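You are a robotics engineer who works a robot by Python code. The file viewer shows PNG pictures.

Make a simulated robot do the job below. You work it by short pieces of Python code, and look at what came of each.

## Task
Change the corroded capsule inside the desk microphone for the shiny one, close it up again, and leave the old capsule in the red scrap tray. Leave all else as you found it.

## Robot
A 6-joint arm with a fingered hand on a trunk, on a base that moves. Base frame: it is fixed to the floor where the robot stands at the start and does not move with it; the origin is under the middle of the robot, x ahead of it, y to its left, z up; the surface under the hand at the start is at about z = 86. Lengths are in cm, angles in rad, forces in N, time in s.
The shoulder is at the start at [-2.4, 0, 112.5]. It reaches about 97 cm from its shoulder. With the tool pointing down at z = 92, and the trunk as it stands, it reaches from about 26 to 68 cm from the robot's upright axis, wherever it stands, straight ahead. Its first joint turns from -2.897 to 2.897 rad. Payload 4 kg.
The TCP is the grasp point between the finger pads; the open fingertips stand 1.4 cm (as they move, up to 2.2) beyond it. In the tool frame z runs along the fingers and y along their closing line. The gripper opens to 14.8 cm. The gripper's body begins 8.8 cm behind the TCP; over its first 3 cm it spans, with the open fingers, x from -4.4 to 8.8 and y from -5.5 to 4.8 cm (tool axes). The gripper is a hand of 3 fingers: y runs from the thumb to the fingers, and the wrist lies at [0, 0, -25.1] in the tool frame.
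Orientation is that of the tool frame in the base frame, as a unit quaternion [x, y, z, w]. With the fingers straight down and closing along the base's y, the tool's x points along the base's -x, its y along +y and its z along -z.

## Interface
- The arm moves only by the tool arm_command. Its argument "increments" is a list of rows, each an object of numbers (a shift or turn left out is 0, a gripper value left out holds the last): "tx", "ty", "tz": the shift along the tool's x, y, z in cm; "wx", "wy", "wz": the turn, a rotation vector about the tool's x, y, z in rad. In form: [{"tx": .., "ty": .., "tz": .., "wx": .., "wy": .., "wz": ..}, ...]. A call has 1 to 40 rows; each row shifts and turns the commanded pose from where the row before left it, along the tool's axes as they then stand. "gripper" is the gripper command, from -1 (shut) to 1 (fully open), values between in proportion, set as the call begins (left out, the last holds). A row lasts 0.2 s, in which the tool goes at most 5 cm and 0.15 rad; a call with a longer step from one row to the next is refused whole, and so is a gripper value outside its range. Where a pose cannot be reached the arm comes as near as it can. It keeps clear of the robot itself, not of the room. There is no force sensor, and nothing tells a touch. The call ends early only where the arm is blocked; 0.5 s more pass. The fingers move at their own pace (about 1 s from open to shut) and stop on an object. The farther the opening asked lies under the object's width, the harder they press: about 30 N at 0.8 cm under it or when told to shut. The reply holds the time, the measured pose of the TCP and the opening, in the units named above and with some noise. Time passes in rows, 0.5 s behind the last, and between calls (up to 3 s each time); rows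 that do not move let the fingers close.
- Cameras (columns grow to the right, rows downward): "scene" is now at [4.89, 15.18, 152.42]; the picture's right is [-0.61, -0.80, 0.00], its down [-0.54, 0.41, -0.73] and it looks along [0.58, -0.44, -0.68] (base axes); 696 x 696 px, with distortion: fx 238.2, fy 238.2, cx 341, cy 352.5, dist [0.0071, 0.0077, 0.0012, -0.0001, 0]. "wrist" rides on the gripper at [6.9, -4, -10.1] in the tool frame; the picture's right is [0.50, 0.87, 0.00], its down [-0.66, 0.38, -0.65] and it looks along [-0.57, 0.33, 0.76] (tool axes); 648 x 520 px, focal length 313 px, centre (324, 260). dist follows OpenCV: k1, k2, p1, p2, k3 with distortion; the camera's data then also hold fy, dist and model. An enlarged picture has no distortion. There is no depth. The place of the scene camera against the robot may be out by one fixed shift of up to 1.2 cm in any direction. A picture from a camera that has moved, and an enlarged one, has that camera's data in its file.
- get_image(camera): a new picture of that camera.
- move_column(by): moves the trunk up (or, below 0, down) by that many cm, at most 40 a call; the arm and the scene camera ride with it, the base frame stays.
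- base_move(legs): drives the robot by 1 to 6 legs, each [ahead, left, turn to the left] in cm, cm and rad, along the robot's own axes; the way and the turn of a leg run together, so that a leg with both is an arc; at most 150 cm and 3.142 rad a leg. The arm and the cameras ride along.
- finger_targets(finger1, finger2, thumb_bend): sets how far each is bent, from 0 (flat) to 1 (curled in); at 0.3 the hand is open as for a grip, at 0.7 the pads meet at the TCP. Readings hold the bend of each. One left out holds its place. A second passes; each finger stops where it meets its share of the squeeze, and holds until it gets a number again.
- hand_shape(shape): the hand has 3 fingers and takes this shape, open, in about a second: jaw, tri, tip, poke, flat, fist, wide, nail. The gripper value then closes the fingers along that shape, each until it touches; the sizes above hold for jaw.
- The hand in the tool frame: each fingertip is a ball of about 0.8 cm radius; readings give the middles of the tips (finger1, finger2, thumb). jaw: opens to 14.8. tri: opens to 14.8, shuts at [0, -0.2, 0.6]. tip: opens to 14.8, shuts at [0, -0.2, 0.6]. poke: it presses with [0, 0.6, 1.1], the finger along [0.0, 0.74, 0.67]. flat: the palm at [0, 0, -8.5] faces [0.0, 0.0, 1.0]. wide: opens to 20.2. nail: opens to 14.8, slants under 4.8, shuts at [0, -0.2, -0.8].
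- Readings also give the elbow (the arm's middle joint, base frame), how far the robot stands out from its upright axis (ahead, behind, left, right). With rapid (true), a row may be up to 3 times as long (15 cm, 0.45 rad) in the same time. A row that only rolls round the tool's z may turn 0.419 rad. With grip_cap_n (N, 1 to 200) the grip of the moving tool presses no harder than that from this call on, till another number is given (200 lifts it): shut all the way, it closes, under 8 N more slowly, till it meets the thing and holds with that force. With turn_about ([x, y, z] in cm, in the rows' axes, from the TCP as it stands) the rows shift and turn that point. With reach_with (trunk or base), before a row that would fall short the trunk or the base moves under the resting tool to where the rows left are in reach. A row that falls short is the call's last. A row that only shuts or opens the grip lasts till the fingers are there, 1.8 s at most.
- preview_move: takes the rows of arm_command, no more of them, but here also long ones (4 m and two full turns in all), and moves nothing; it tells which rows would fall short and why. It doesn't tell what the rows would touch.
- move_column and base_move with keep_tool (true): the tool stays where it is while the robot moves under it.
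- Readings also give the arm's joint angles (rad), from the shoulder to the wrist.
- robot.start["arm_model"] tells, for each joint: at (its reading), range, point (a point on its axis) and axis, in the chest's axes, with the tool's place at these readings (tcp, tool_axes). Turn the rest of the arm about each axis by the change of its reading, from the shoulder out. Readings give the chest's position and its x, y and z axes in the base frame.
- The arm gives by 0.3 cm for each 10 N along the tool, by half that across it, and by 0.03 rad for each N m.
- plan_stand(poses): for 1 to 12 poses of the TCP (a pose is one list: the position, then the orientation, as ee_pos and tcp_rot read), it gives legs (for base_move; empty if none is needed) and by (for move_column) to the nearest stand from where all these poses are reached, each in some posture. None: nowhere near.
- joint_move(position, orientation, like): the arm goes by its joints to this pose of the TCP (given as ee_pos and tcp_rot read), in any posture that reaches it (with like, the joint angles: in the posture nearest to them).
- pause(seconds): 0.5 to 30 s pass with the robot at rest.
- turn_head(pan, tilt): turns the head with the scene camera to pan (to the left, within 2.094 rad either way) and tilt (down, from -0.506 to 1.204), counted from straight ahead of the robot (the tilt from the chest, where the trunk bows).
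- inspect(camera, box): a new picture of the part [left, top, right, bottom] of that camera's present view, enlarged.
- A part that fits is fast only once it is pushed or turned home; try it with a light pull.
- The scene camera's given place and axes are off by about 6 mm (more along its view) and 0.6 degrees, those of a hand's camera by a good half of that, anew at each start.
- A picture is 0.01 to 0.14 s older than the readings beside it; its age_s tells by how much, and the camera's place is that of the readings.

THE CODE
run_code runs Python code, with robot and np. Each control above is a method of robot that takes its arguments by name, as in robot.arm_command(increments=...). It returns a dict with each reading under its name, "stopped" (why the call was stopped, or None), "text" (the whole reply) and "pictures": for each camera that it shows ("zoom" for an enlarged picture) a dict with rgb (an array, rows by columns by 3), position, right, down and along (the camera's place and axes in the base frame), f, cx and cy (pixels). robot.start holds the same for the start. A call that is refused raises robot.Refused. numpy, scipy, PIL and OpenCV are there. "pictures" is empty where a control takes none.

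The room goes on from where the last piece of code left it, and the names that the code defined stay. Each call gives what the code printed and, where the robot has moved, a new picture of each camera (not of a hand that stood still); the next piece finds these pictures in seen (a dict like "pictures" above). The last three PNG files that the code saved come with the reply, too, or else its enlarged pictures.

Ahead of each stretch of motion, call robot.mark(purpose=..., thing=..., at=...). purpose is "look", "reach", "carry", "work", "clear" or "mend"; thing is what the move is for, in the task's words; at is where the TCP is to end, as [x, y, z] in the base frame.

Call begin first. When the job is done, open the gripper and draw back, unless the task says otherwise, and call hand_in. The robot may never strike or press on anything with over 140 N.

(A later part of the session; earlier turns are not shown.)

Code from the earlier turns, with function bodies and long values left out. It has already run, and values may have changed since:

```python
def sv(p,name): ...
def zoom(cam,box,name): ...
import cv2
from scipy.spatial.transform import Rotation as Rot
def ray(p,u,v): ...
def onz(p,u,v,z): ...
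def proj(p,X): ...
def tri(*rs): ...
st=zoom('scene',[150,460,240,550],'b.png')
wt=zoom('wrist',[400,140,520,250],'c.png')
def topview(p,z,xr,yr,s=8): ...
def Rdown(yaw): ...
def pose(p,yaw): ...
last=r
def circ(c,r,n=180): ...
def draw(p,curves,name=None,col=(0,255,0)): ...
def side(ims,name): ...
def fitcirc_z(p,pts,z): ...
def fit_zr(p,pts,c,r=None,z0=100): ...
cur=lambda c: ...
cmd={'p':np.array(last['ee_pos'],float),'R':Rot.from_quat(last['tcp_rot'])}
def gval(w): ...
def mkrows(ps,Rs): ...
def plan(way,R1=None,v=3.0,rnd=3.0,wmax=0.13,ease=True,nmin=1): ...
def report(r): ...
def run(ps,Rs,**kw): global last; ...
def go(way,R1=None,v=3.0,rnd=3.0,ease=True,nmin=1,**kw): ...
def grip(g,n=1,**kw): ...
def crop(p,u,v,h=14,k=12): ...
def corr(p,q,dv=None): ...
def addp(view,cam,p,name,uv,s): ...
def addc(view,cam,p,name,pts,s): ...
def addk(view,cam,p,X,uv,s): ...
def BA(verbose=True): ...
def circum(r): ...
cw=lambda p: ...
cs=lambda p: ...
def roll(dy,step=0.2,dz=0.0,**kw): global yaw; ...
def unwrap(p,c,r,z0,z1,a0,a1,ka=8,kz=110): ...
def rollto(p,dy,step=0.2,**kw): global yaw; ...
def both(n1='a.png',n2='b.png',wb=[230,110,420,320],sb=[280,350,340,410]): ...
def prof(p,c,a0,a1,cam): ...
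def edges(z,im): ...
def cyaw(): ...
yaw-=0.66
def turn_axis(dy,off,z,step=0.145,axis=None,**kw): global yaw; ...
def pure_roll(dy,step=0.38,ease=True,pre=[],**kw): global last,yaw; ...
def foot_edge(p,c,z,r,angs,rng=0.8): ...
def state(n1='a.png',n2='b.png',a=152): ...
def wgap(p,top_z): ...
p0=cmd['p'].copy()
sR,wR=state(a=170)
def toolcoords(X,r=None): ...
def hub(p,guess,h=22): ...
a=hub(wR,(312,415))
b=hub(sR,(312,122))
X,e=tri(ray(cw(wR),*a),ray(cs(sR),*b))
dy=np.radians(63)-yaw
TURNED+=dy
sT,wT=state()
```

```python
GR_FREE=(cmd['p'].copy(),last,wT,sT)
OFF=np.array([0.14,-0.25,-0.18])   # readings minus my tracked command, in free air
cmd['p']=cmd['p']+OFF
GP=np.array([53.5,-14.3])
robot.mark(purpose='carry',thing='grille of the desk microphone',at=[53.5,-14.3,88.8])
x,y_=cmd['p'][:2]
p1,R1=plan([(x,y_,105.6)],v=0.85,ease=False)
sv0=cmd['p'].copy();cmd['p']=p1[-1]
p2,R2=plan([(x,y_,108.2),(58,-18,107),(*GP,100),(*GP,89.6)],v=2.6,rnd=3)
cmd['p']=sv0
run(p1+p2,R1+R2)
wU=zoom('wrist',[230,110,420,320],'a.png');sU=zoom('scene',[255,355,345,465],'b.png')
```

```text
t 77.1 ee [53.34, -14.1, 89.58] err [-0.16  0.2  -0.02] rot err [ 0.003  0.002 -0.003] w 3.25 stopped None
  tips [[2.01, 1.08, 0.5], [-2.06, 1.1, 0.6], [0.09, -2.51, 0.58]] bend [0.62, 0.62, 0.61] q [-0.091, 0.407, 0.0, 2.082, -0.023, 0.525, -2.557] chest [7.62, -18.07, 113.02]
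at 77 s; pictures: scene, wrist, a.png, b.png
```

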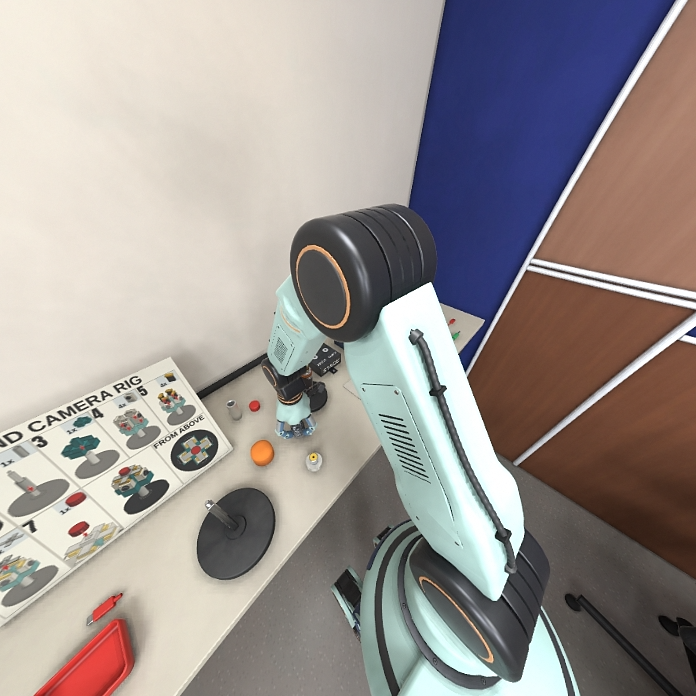

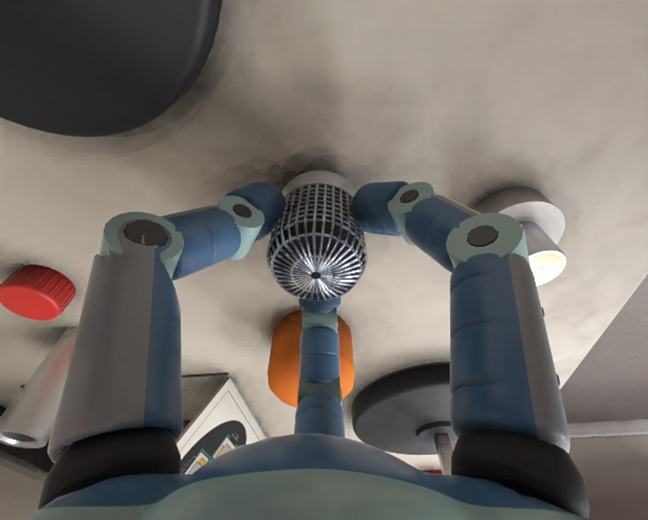

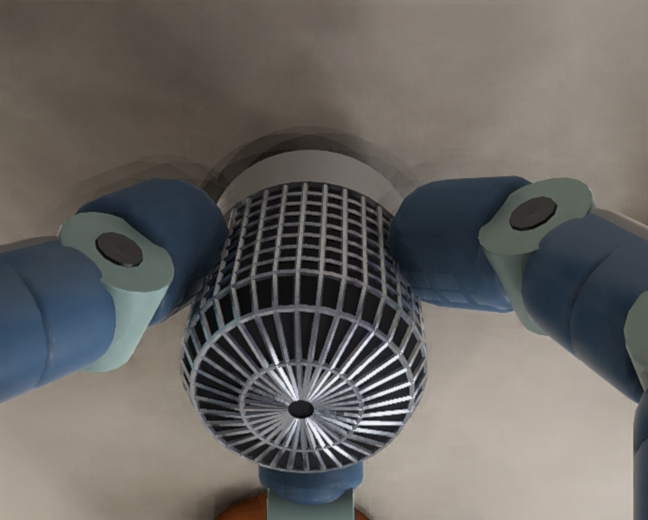

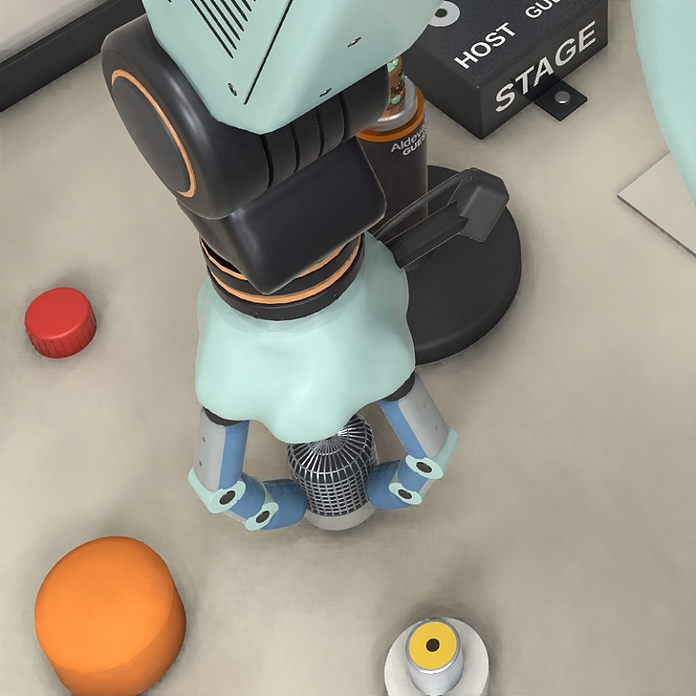

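```python
go([(*GP,88.68)],v=0.45,ease=False)
wa=robot.get_image(camera='wrist')['pictures']['wrist']
robot.mark(purpose='clear',thing='grille of the desk microphone',at=[53.5,-14.3,96])
grip(gval(5.8))
wV=zoom('wrist',[230,110,420,320],'a.png')
GR_PUT=(cmd['p'].copy(),last,wV)
print(hub(wV,(305,412)))
```

```text
t 78.0 ee [53.28, -14.16, 88.72] err [-0.22  0.14  0.04] rot err [ 0.003  0.002 -0.003] w 3.27 stopped None
  tips [[2.01, 1.08, 0.5], [-2.06, 1.1, 0.6], [0.09, -2.51, 0.58]] bend [0.62, 0.62, 0.61] q [-0.093, 0.424, 0.0, 2.086, -0.023, 0.501, -2.553] chest [7.63, -18.07, 113.02]
t 79.2 ee [53.27, -14.16, 88.74] err [-0.23  0.14  0.06] rot err [ 0.003  0.002 -0.003] w 5.72 stopped None
  tips [[3.2, 1.83, 0.6], [-3.21, 1.94, 0.51], [0.01, -3.72, 0.57]] bend [0.55, 0.54, 0.55] q [-0.091, 0.424, 0.0, 2.086, -0.023, 0.501, -2.555] chest [7.62, -18.07, 113.02]
[307.305 407.401]
at 79 s; pictures: scene, wrist, a.png
```

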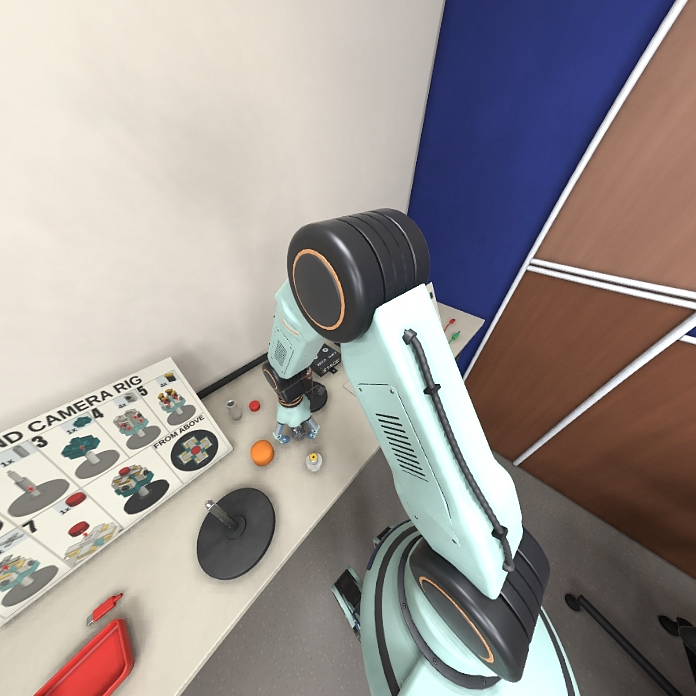

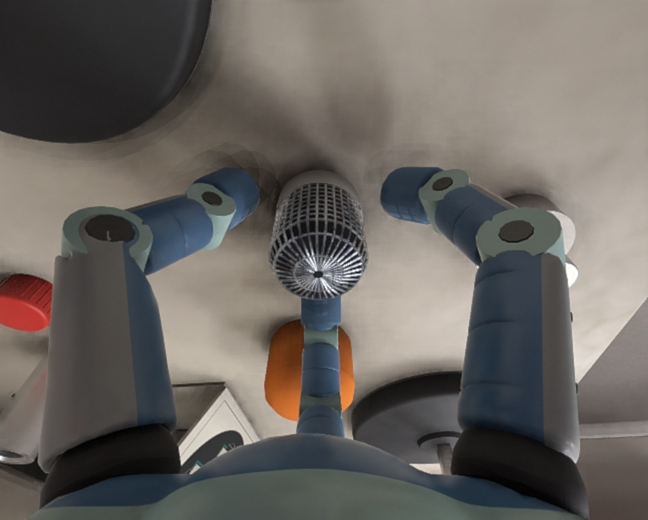

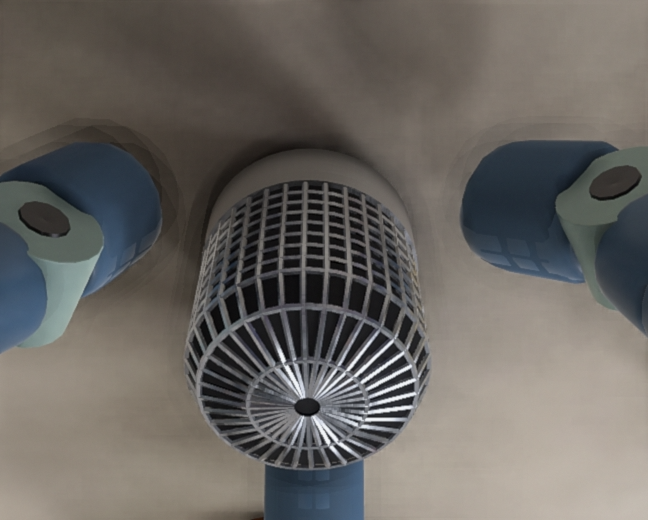

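```python
cmd['p']=cmd['p']+np.array([-0.15,0.12,0.02])
MIC=np.array([63.03,-23.47])
robot.mark(purpose='reach',thing='corroded capsule',at=[63.03,-23.47,101.8])
go([(cmd['p'][0],cmd['p'][1],103),(58,-18.5,108),(*MIC,108),(*MIC,105.0)],v=3.0,rnd=3.5,gripper=gval(4.8))
wW=zoom('wrist',[250,110,400,260],'a.png');sW=zoom('scene',[290,355,322,387],'b.png')
```

```text
t 82.5 ee [63.1, -23.44, 104.84] err [ 0.07  0.03 -0.16] rot err [ 0.003  0.002 -0.003] w 4.82 stopped None
  tips [[2.67, 1.64, 0.62], [-2.8, 1.61, 0.62], [0.01, -3.24, 0.6]] bend [0.57, 0.57, 0.57] q [0.113, 0.358, 0.0, 1.602, 0.017, 1.054, -2.786] chest [7.62, -18.07, 113.02]
at 82 s; pictures: scene, wrist, a.png, b.png
```

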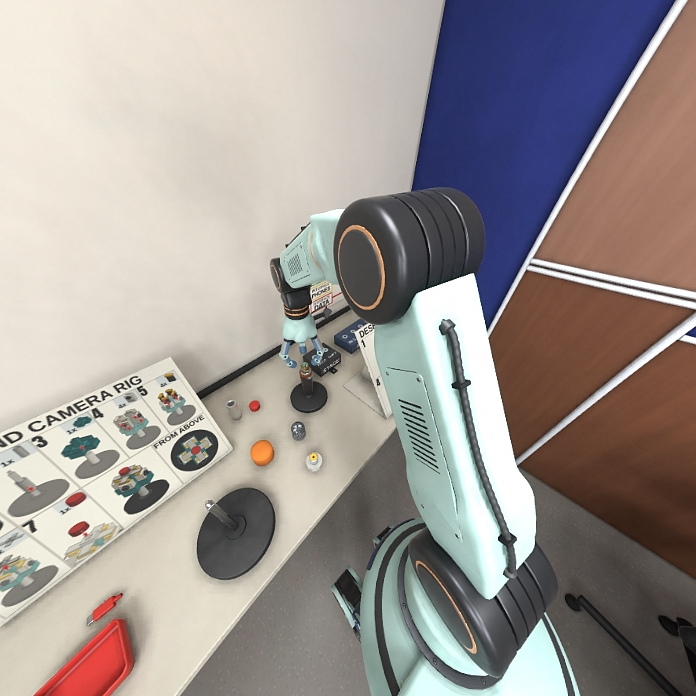

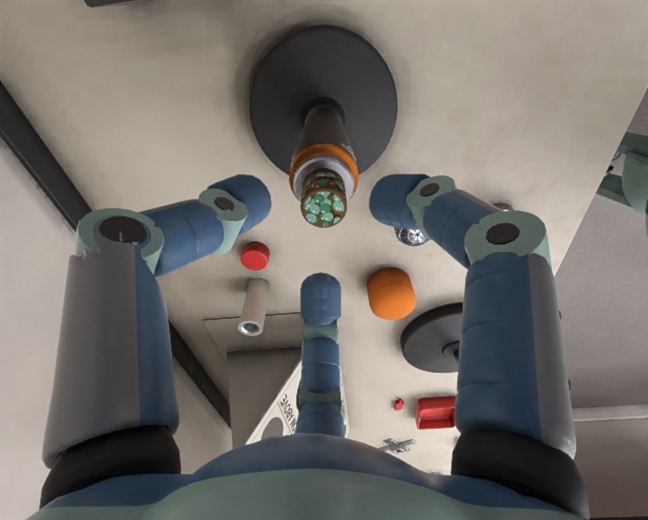

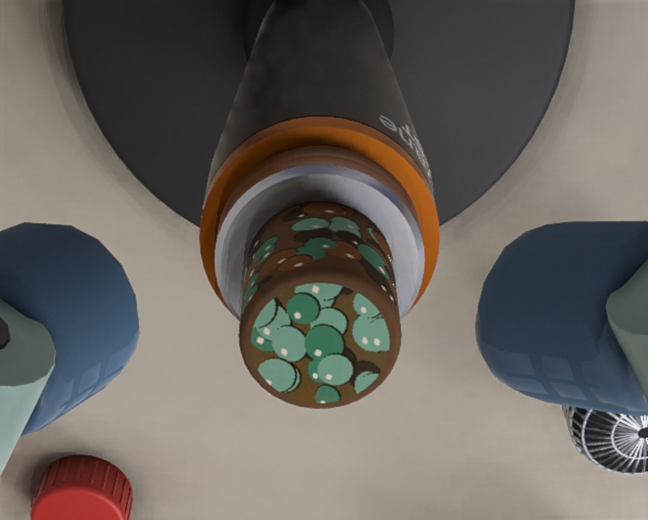

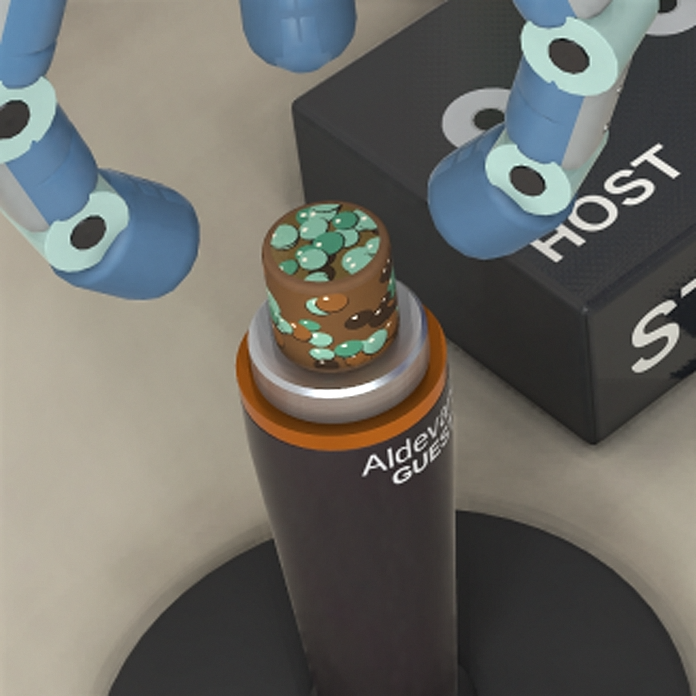

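```python
X,e=tri(ray(cw(wW),320.5,344.5),ray(cs(sW),326.5,242.5));print(X,e,toolcoords(X))
c=X[:2]
print('cap top edge',fit_zr(cw(wW),[(240,335),(262,385),(320,407),(378,385),(401,335)],c,z0=102))
print('cap foot s',fit_zr(cs(sW),[(278,345),(300,366),(333,373),(370,362),(396,335)],c,z0=99.8))
print('cap foot w',fit_zr(cw(wW),[(250,250),(275,215),(320,202),(365,215),(390,250)],c,z0=99.8))
print('ring outer w',fit_zr(cw(wW),[(200,235),(215,290),(425,290),(440,235)],c,z0=99))
cur=[circ((*c,z),r) for z,r in [(X[2],0.95),(X[2]-.15,1.1),(99.85,1.1),(99.85,1.55),(99.7,1.7),(99.0,1.7),(99.0,2.0)]]
side([draw(cw(wW),cur),draw(cs(sW),cur)],'a.png')
OLD_SEATED=(wW,sW,last,X)
```

```text
[ 63.146 -23.539 101.966] [np.float64(0.0007603302426498694), np.float64(0.0007603302426485688)] [ 0.073 -0.096  2.873]
cap top edge (array([101.857,   1.127]), np.float64(0.007341188171765101))
cap foot s (array([99.739,  1.131]), np.float64(0.025476959213082573))
cap foot w (array([99.804,  1.123]), np.float64(0.009745850627056019))
ring outer w (array([98.928,  1.924]), np.float64(0.006817891302958179))
at 82 s; pictures: a.png
```

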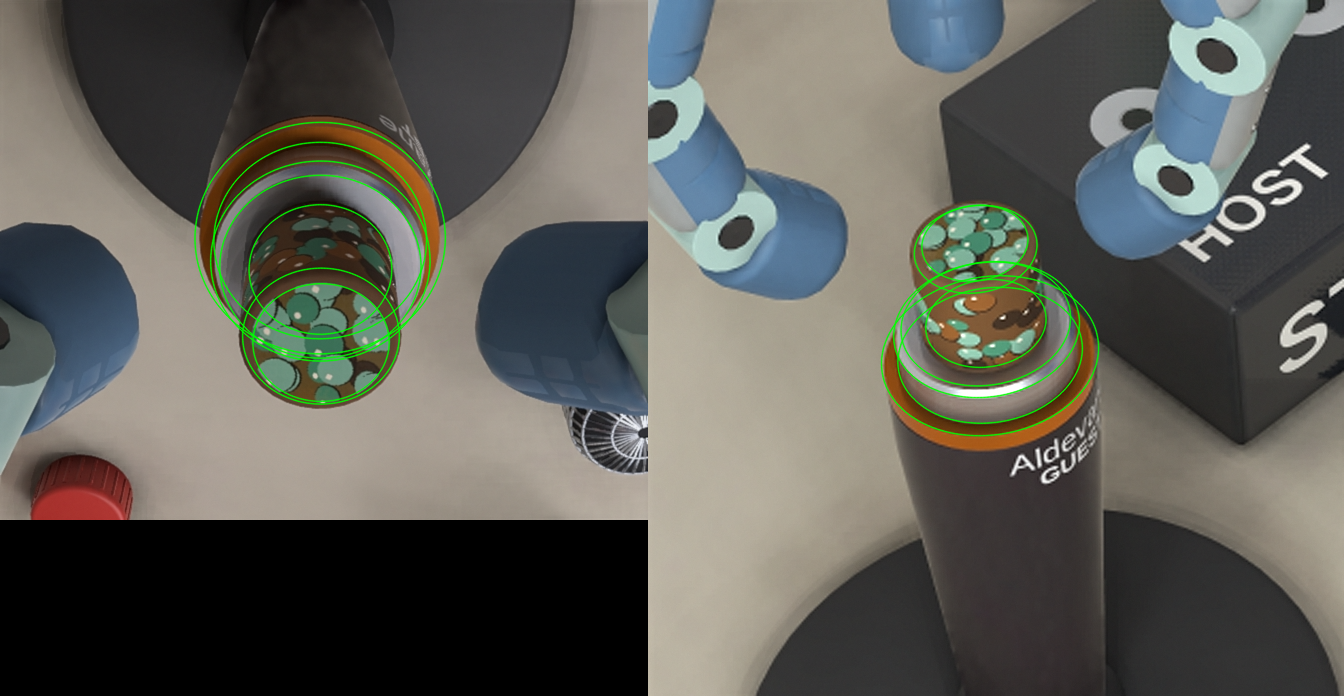

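```python
go([(MIC[0]+0.03,MIC[1]-0.08,101.85)],v=1.3,gripper=gval(3.6))
grip(-1,grip_cap_n=18)
print(circum(last))
wX=zoom('wrist',[250,160,400,310],'a.png');sX=zoom('scene',[290,355,322,387],'b.png')
CAP_GRIP=(cmd['p'].copy(),last,wX,sX)
robot.mark(purpose='work',thing='corroded capsule',at=[63.06,-23.55,104.5])
go([cmd['p']+np.array([0,0,0.7])],v=0.24,ease=False)
wY=zoom('wrist',[250,160,400,310],'a.png');sY=zoom('scene',[290,355,322,387],'b.png')
side([wX['rgb'],wY['rgb']],'a.png');side([sX['rgb'],sY['rgb']],'b.png')
```

```text
t 83.9 ee [63.22, -23.65, 101.85] err [ 0.16 -0.1   0.  ] rot err [ 0.003  0.002 -0.003] w 3.41 stopped None
  tips [[2.23, 1.3, 0.57], [-2.17, 1.31, 0.66], [0.01, -2.56, 0.66]] bend [0.6, 0.61, 0.61] q [0.113, 0.391, 0.0, 1.641, 0.019, 0.981, -2.789] chest [7.63, -18.07, 113.02]
t 85.2 ee [63.25, -23.64, 101.8] err [ 0.19 -0.09 -0.05] rot err [ 0.003  0.002 -0.003] w 1.66 stopped None
  tips [[1.56, 0.81, 0.61], [-1.45, 0.9, 0.57], [-0.06, -1.5, 0.59]] bend [0.65, 0.65, 0.66] q [0.113, 0.393, 0.0, 1.641, 0.019, 0.981, -2.789] chest [7.64, -18.07, 113.02]
(array([0.034, 0.157]), np.float64(1.659709672556617), array([ 63.093, -23.597, 101.2  ]))
t 86.1 ee [63.22, -23.53, 102.38] err [ 0.16  0.02 -0.17] rot err [ 0.002  0.001 -0.003] w 1.66 stopped None
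  tips [[1.56, 0.81, 0.61], [-1.45, 0.9, 0.57], [-0.06, -1.5, 0.59]] bend [0.65, 0.65, 0.66] q [0.113, 0.384, 0.0, 1.635, 0.017, 0.993, -2.787] chest [7.64, -18.08, 113.02]
at 86 s; pictures: scene, wrist, a.png, b.png
```

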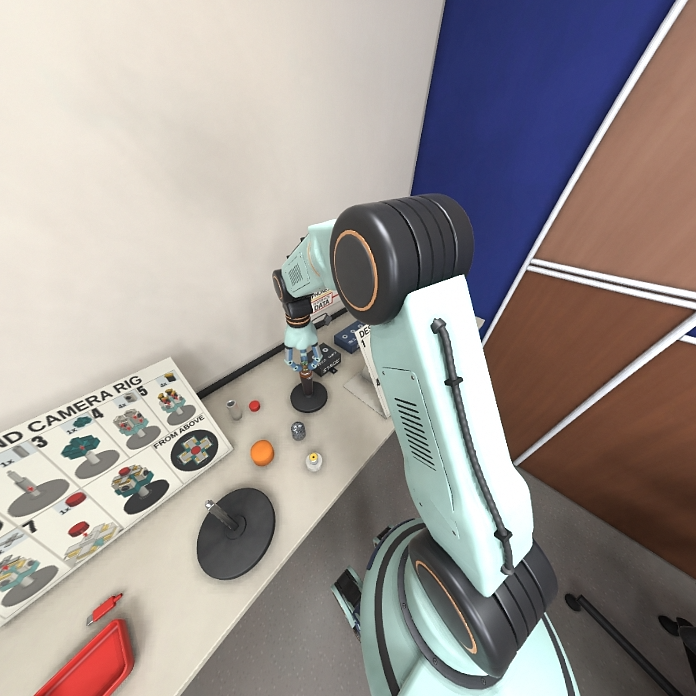

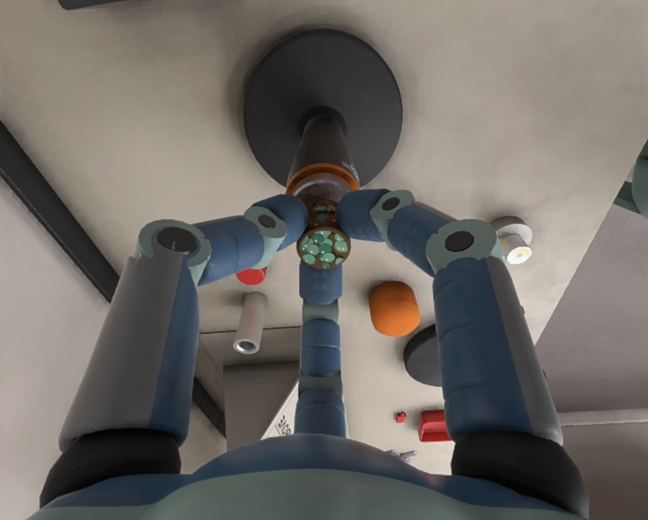

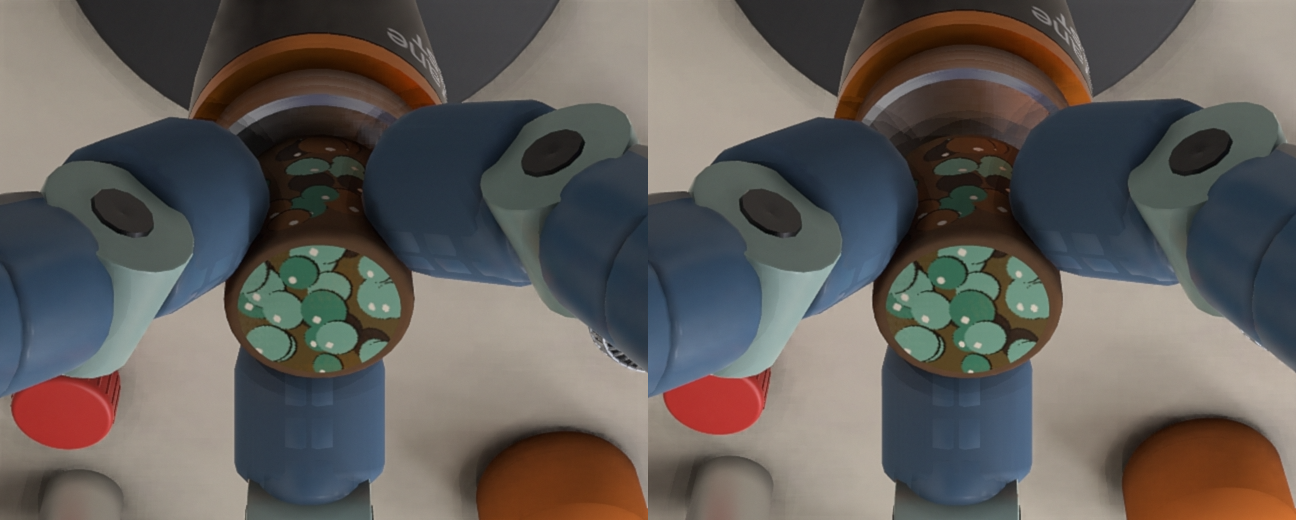

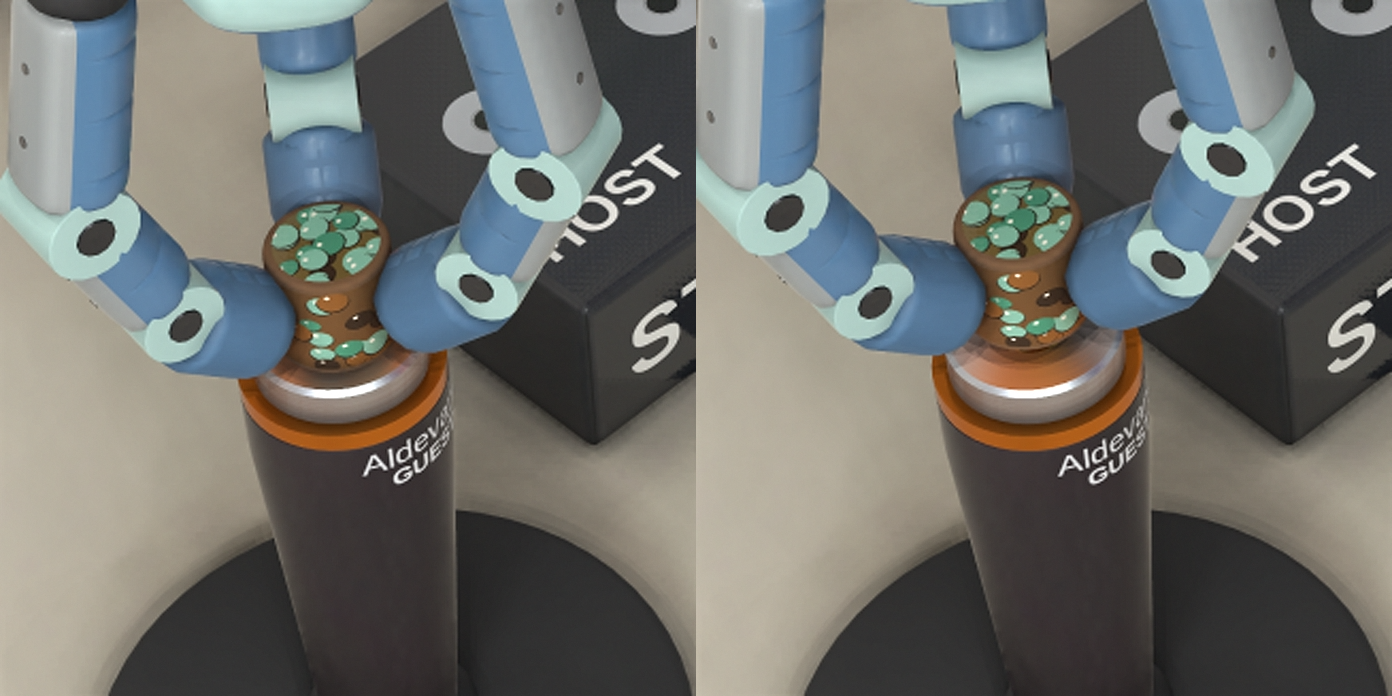

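```python
go([(cmd['p'][0],cmd['p'][1],106.0)],v=1.0)
wZ=zoom('wrist',[250,110,400,260],'a.png');sZ=zoom('scene',[290,350,322,382],'b.png')
for a,b in [((441,185),(173,335)),((555,365),(302,127)),((218,653),(554,224)),((123,450),(401,409))]:
    print('tray',tri(ray(cs(st),*a),ray(cw(wt),*b)), onz(cw(wt),*b,88.5))
TR=np.array([37.6,32.6])
ps,Rs=plan([(62,-21,110),(48,5,111.5),(*TR,106),(*TR,91)],v=4,rnd=6)
print(len(ps),robot.preview_move(increments=mkrows(ps,Rs))['text'])
```

```text
t 87.7 ee [63.18, -23.53, 106.0] err [0.12 0.02 0.  ] rot err [ 0.003  0.002 -0.003] w 1.69 stopped None
  tips [[1.46, 0.8, 0.55], [-1.45, 0.9, 0.57], [-0.03, -1.42, 0.63]] bend [0.66, 0.65, 0.66] q [0.115, 0.346, 0.0, 1.587, 0.017, 1.08, -2.787] chest [7.62, -18.07, 113.02]
tray (array([41.483, 28.59 , 88.5  ]), [np.float64(0.10783230222472195), np.float64(0.1078323022247277)]) [41.585 28.668 88.5  ]
tray (array([34.322, 27.294, 88.125]), [np.float64(0.03108633748126067), np.float64(0.031086337481257997)]) [34.234 27.043 88.5  ]
tray (array([32.824, 36.69 , 88.047]), [np.float64(0.18160909707355907), np.float64(0.18160909707355274)]) [32.619 36.161 88.5  ]
tray (array([40.144, 38.23 , 87.489]), [np.float64(0.0778848651747112), np.float64(0.07788486517471774)]) [39.91 37.43 88.5 ]
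23 every row is in reach
fingertips at the last pose, as now bent (base frame): [[36.3, 31.7, 90.4], [37.6, 34.3, 90.4], [38.9, 31.9, 90.4]]
at 88 s; pictures: scene, wrist, a.png, b.png
```

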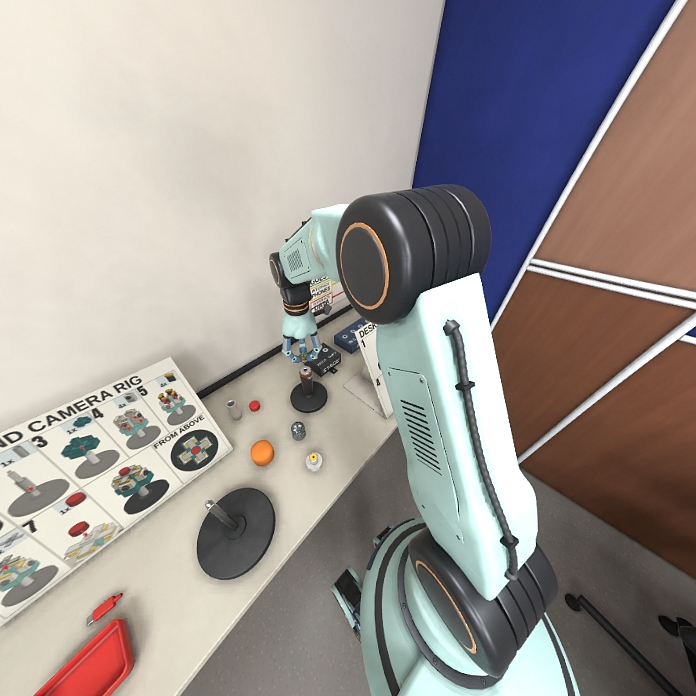

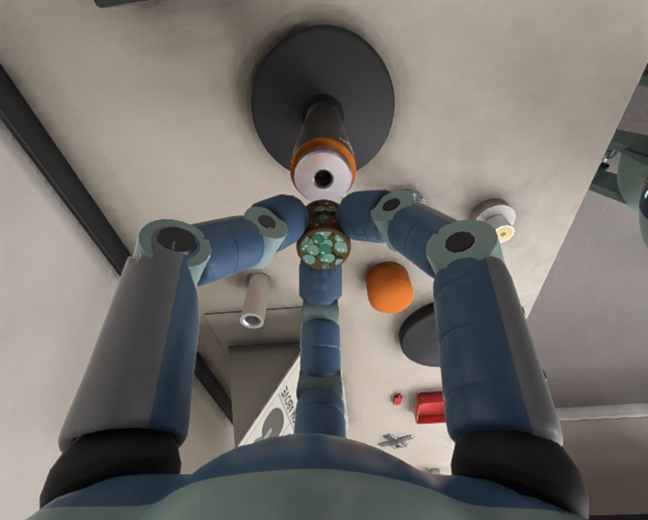

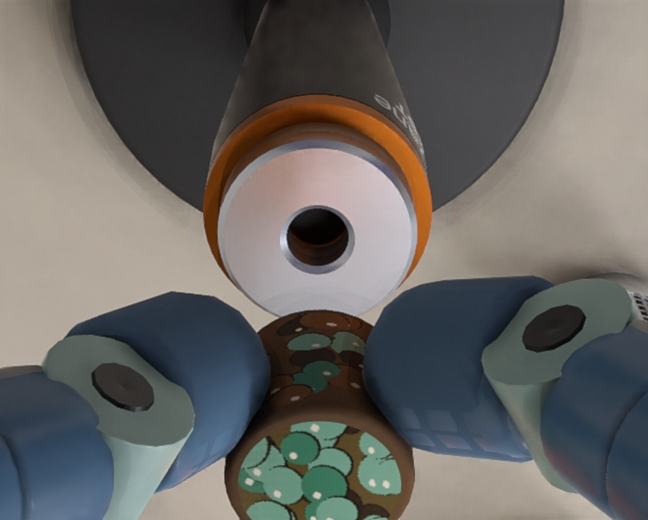

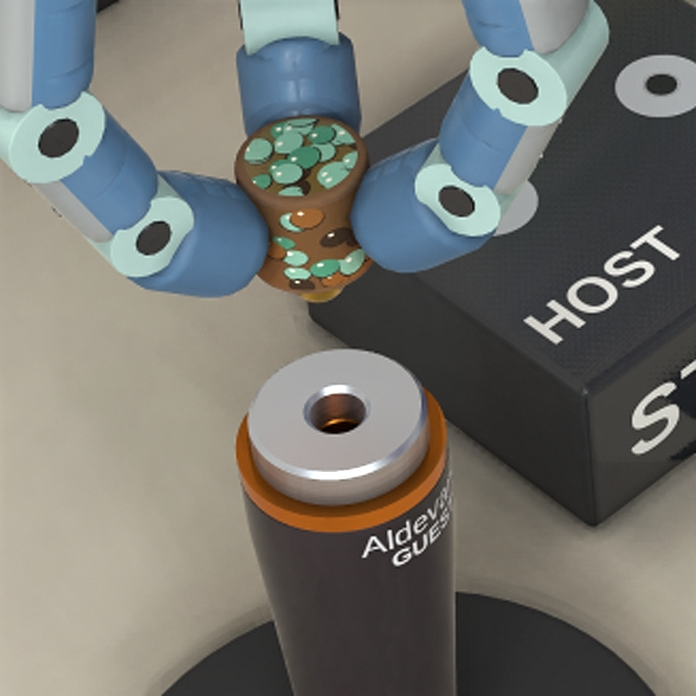

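```python
SOCK_REF=(cmd['p'].copy(),last,wZ,sZ)
TR=np.array([37.2,32.5])
robot.mark(purpose='carry',thing='corroded capsule',at=[37.2,32.5,89.5])
go([(61,-19,110.5),(48,5,111.5),(*TR,106),(*TR,92)],v=4,rnd=6)
```

```text
t 92.4 ee [37.16, 32.6, 91.97] err [-0.04  0.1  -0.03] rot err [-0.001  0.002 -0.003] w 1.69 stopped None
  tips [[1.39, 0.83, 0.51], [-1.44, 0.87, 0.47], [0.01, -1.43, 0.56]] bend [0.66, 0.65, 0.66] q [-1.098, 0.703, 0.0, 1.524, -0.152, 0.862, -1.471] chest [7.63, -18.07, 113.02]
at 92 s; pictures: scene, wrist
```

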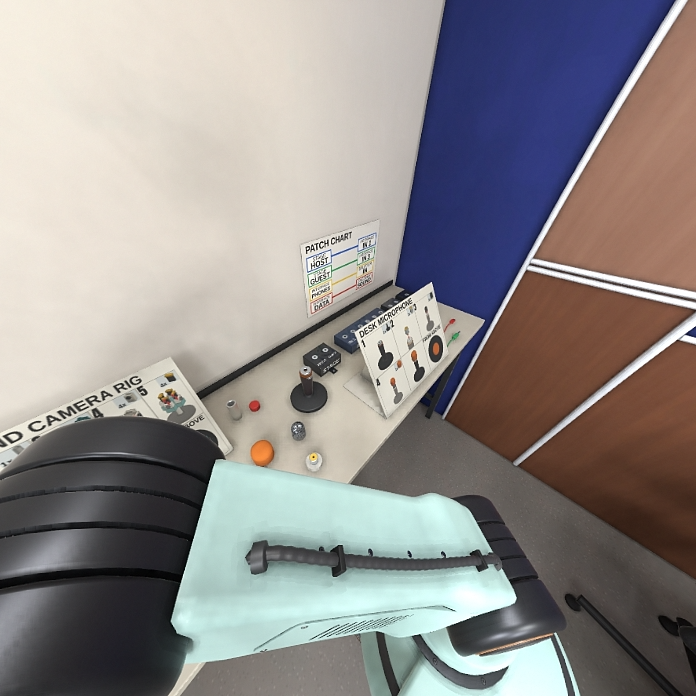

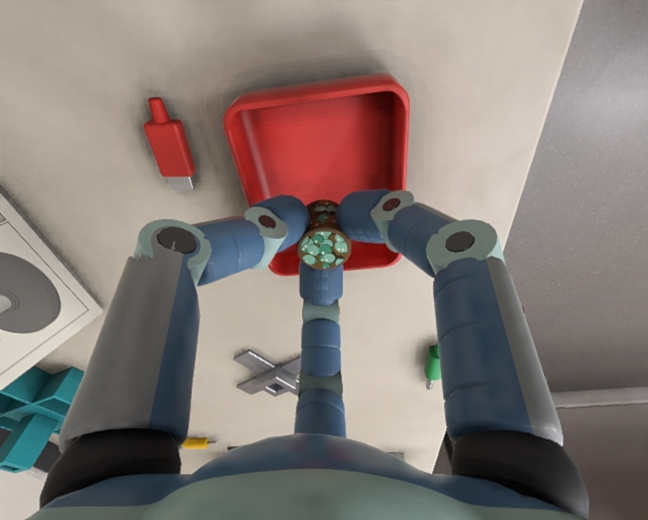

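```python
Wt=seen['wrist']
pairs=[((227,116),(173,335)),((406,89),(302,127)),((401,261),(554,224)),((274,272),(401,409))]
for a,b in pairs: print(tri(ray(cw(Wt),*a),ray(cw(wt),*b)),onz(cw(Wt),*a,88.3))
print(np.mean([onz(cw(Wt),*a,88.3) for a,b in pairs],0))
```

```text
(array([41.584, 28.9  , 88.151]), [np.float64(0.11661083072990706), np.float64(0.11661083072990912)]) [41.425 28.869 88.3  ]
(array([34.215, 27.414, 88.09 ]), [np.float64(0.14195245992084185), np.float64(0.14195245992084696)]) [34.162 27.477 88.3  ]
(array([32.598, 36.053, 88.705]), [np.float64(0.04665407230193327), np.float64(0.04665407230193828)]) [32.438 36.458 88.3  ]
(array([39.812, 37.139, 88.877]), [np.float64(0.02671256681970723), np.float64(0.026712566819709033)]) [39.922 37.715 88.3  ]
[36.986 32.63  88.3  ]
at 92 s; pictures: none, as the robot has not moved
```

```python
go([(37.05,32.55,89.4)],v=0.9)
wa=robot.get_image(camera='wrist')['pictures']['wrist']
robot.mark(purpose='clear',thing='corroded capsule',at=[37.05,32.55,96])
grip(gval(3.3))
wb=robot.get_image(camera='wrist')['pictures']['wrist']
side([wa['rgb'],wb['rgb']],'a.png')
```

```text
t 93.8 ee [37.06, 32.66, 89.44] err [0.01 0.11 0.04] rot err [ 0.002  0.001 -0.003] w 1.69 stopped None
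  tips [[1.39, 0.83, 0.51], [-1.44, 0.87, 0.47], [0.01, -1.43, 0.56]] bend [0.66, 0.65, 0.66] q [-1.093, 0.747, 0.0, 1.529, -0.159, 0.812, -1.466] chest [7.63, -18.06, 113.02]
t 94.8 ee [37.06, 32.64, 89.48] err [0.01 0.09 0.08] rot err [ 0.003  0.002 -0.003] w 3.45 stopped None
  tips [[2.07, 1.21, 0.58], [-2.17, 1.3, 0.63], [-0.07, -2.48, 0.61]] bend [0.61, 0.61, 0.61] q [-1.093, 0.745, 0.0, 1.531, -0.159, 0.812, -1.466] chest [7.62, -18.07, 113.02]
at 95 s; pictures: scene, wrist, a.png
```

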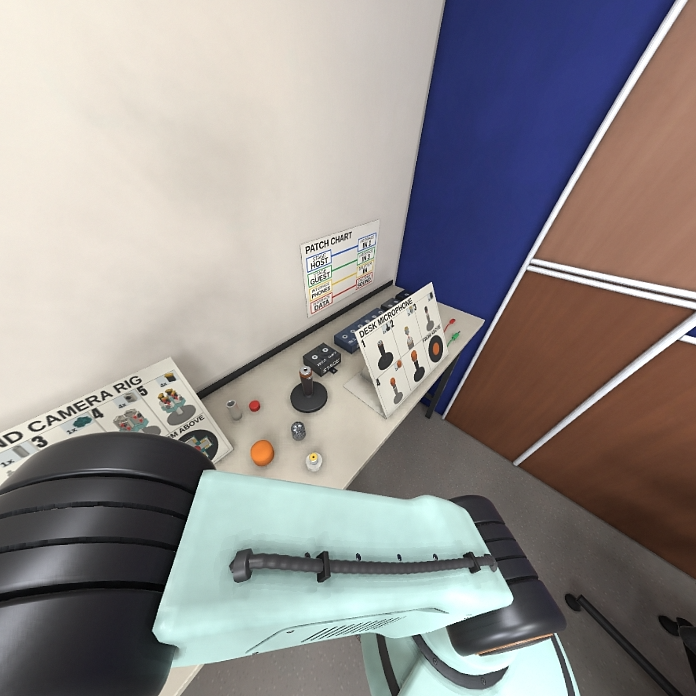

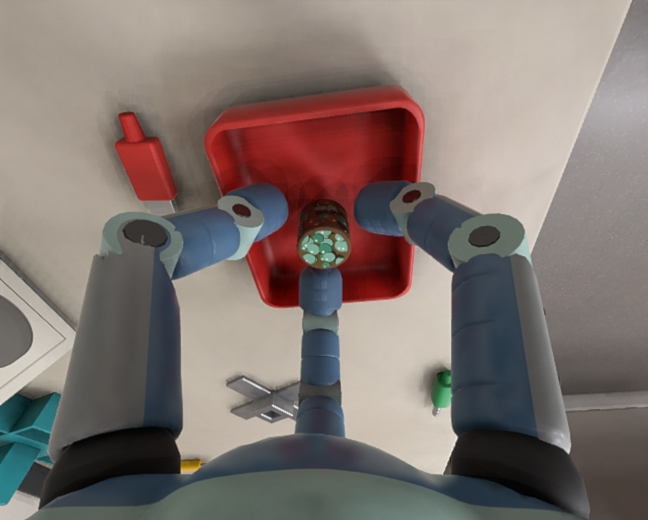

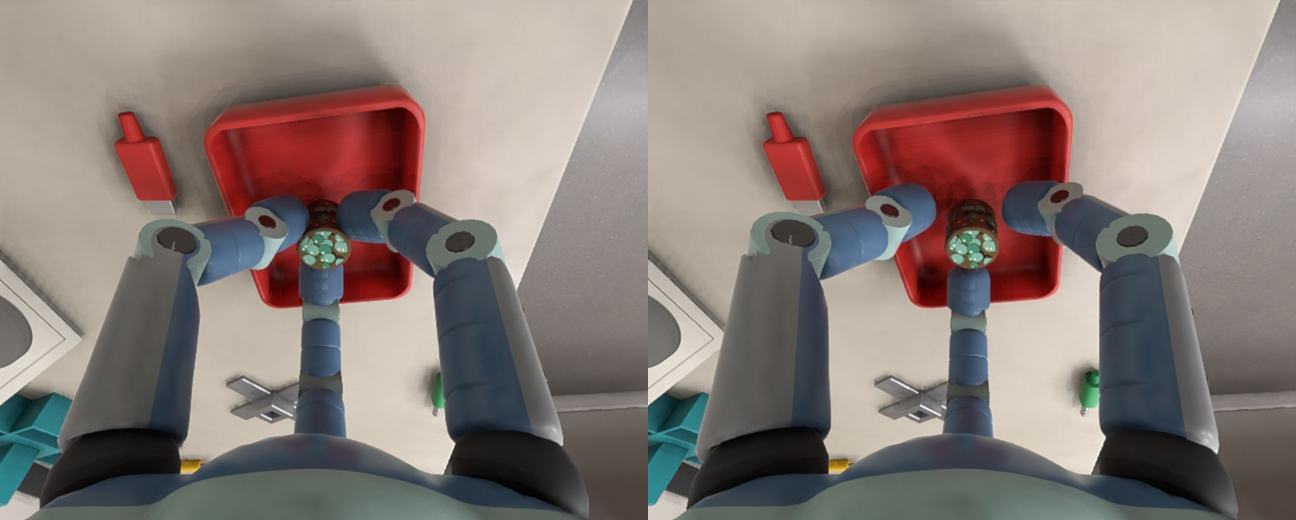

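```python
NC=np.array([43.69,-13.3])
robot.mark(purpose='reach',thing='shiny capsule',at=[43.69,-13.3,89.5])
ps,Rs=plan([(37.05,32.55,104),(39,21,110),(43,-4,110),(*NC,103),(*NC,92.6)],v=4,rnd=5)
pv=robot.preview_move(increments=mkrows(ps,Rs));print(len(ps),pv['text'])
if 'every row is in reach' in pv['text']:
    run(ps,Rs,gripper=gval(3.9))
    w10=zoom('wrist',[250,110,400,260],'a.png');s10=zoom('scene',[290,435,338,483],'b.png')
```

```text
22 every row is in reach
fingertips at the last pose, as now bent (base frame): [[41.7, -14.7, 92.0], [43.7, -10.8, 92.0], [46.0, -14.5, 92.0]]
t 99.6 ee [43.8, -13.18, 92.54] err [ 0.11  0.12 -0.06] rot err [ 0.003  0.002 -0.003] w 3.95 stopped None
  tips [[2.31, 1.28, 0.61], [-2.35, 1.34, 0.6], [0.04, -2.78, 0.65]] bend [0.6, 0.6, 0.59] q [-0.145, 0.178, 0.0, 2.379, -0.04, 0.456, -2.485] chest [7.63, -18.07, 113.02]
at 100 s; pictures: scene, wrist, a.png, b.png
```

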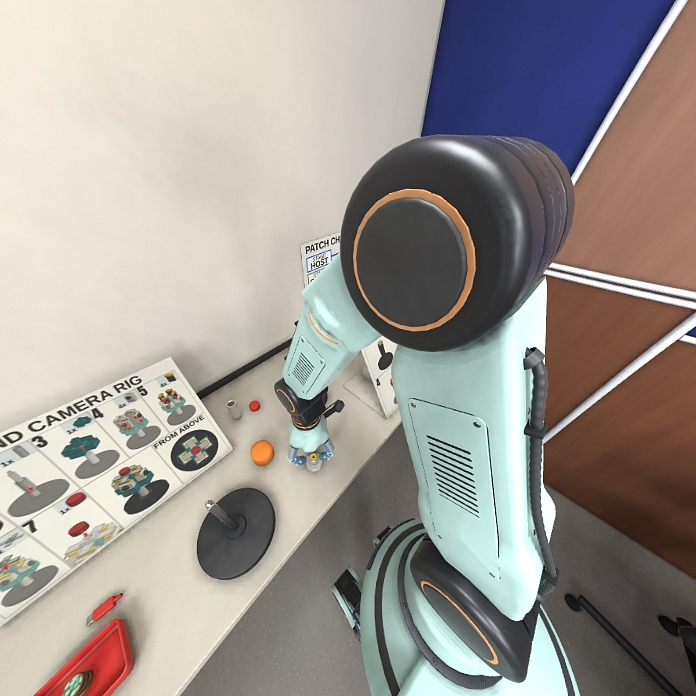

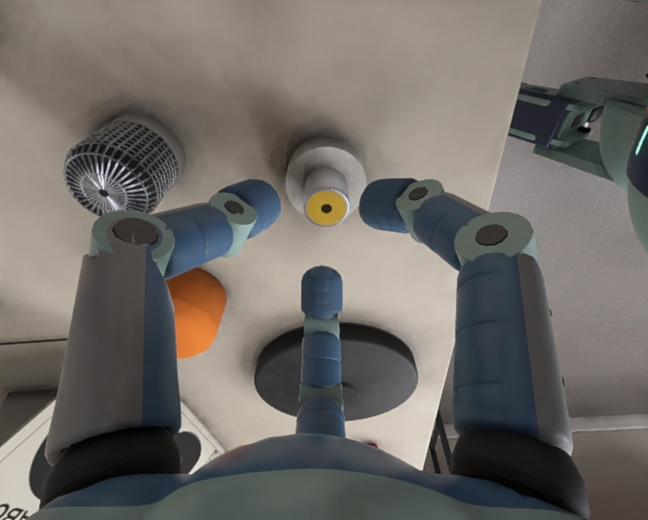

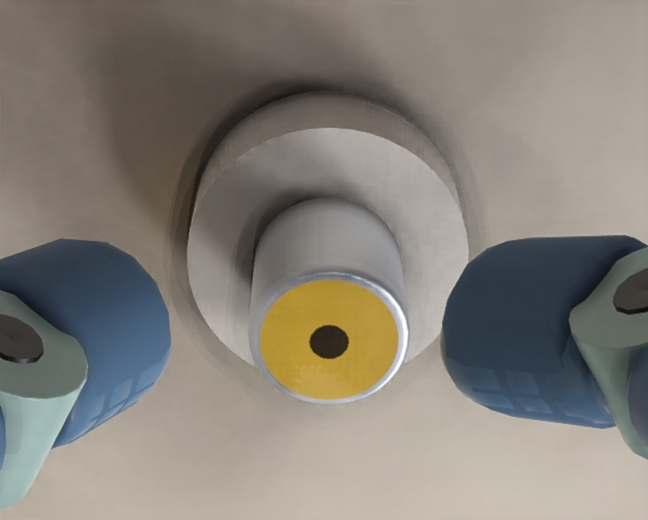

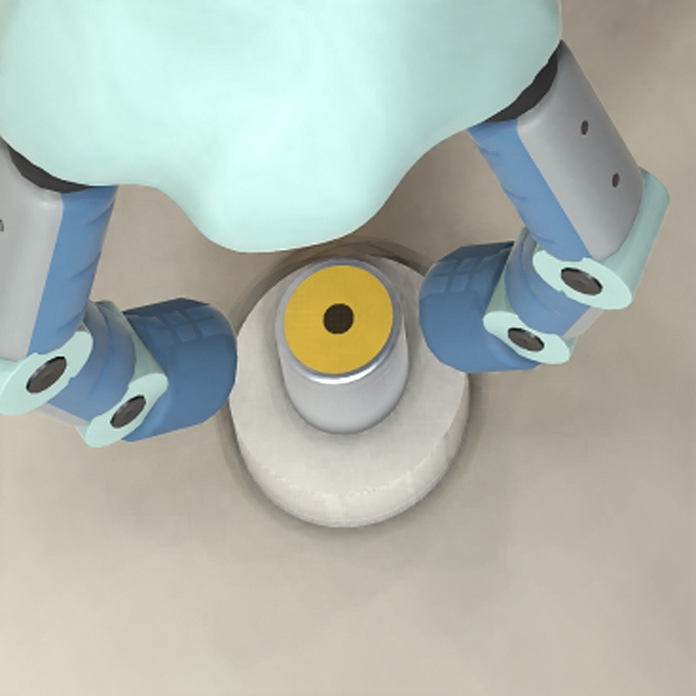

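```python
X,e=tri(ray(cw(w10),329,342),ray(cs(s10),338,318.5));print(X,e,toolcoords(X))
X2=onz(cw(w10),329,342,last['ee_pos'][2]-2.93);print(X2,toolcoords(X2))
print('old in grip',toolcoords(tri(ray(cw(CAP_GRIP[2]),319.5,309.5),ray(cs(CAP_GRIP[3]),326.5,242.5))[0],CAP_GRIP[1]))
d=X2[:2]-np.array(last['ee_pos'][:2]);print(d)
tgt=np.array([cmd['p'][0]+d[0]-0.03,cmd['p'][1]+d[1],cmd['p'][2]-3.08]);print(tgt)
go([tgt+np.array([0,0,2]),tgt],v=1.2,rnd=1,gripper=gval(3.4))
grip(-1,grip_cap_n=18)
print(circum(last))
w11=zoom('wrist',[250,160,400,310],'a.png');s11=zoom('scene',[290,435,338,483],'b.png')
side([wX['rgb'],w11['rgb']],'a.png')
```

```text
[ 43.711 -13.268  89.721] [np.float64(0.02279999438991479), np.float64(0.02279999438990446)] [0.125 0.029 2.819]
[ 43.725 -13.186  89.61 ] [0.046 0.054 2.93 ]
old in grip [-0.007  0.22  -0.212]
[-0.075 -0.006]
[ 43.585 -13.306  89.52 ]
t 101.1 ee [43.64, -13.39, 89.54] err [ 0.055 -0.084  0.02 ] rot err [ 0.003  0.002 -0.003] w 3.37 stopped None
  tips [[2.11, 1.28, 0.52], [-2.24, 1.15, 0.62], [-0.02, -2.45, 0.57]] bend [0.61, 0.61, 0.61] q [-0.14, 0.26, 0.0, 2.395, -0.049, 0.358, -2.482] chest [7.63, -18.08, 113.02]
t 102.6 ee [43.66, -13.37, 89.55] err [ 0.075 -0.064  0.03 ] rot err [ 0.003  0.002 -0.003] w 1.96 stopped None
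  tips [[1.41, 0.79, 0.58], [-1.51, 0.8, 0.54], [-0.02, -1.47, 0.48]] bend [0.66, 0.66, 0.65] q [-0.14, 0.26, 0.0, 2.395, -0.049, 0.358, -2.482] chest [7.62, -18.07, 113.02]
(array([-0.052,  0.133]), np.float64(1.6031534532192993), array([ 43.564, -13.261,  88.951]))
at 103 s; pictures: scene, wrist, b.png, a.png
```

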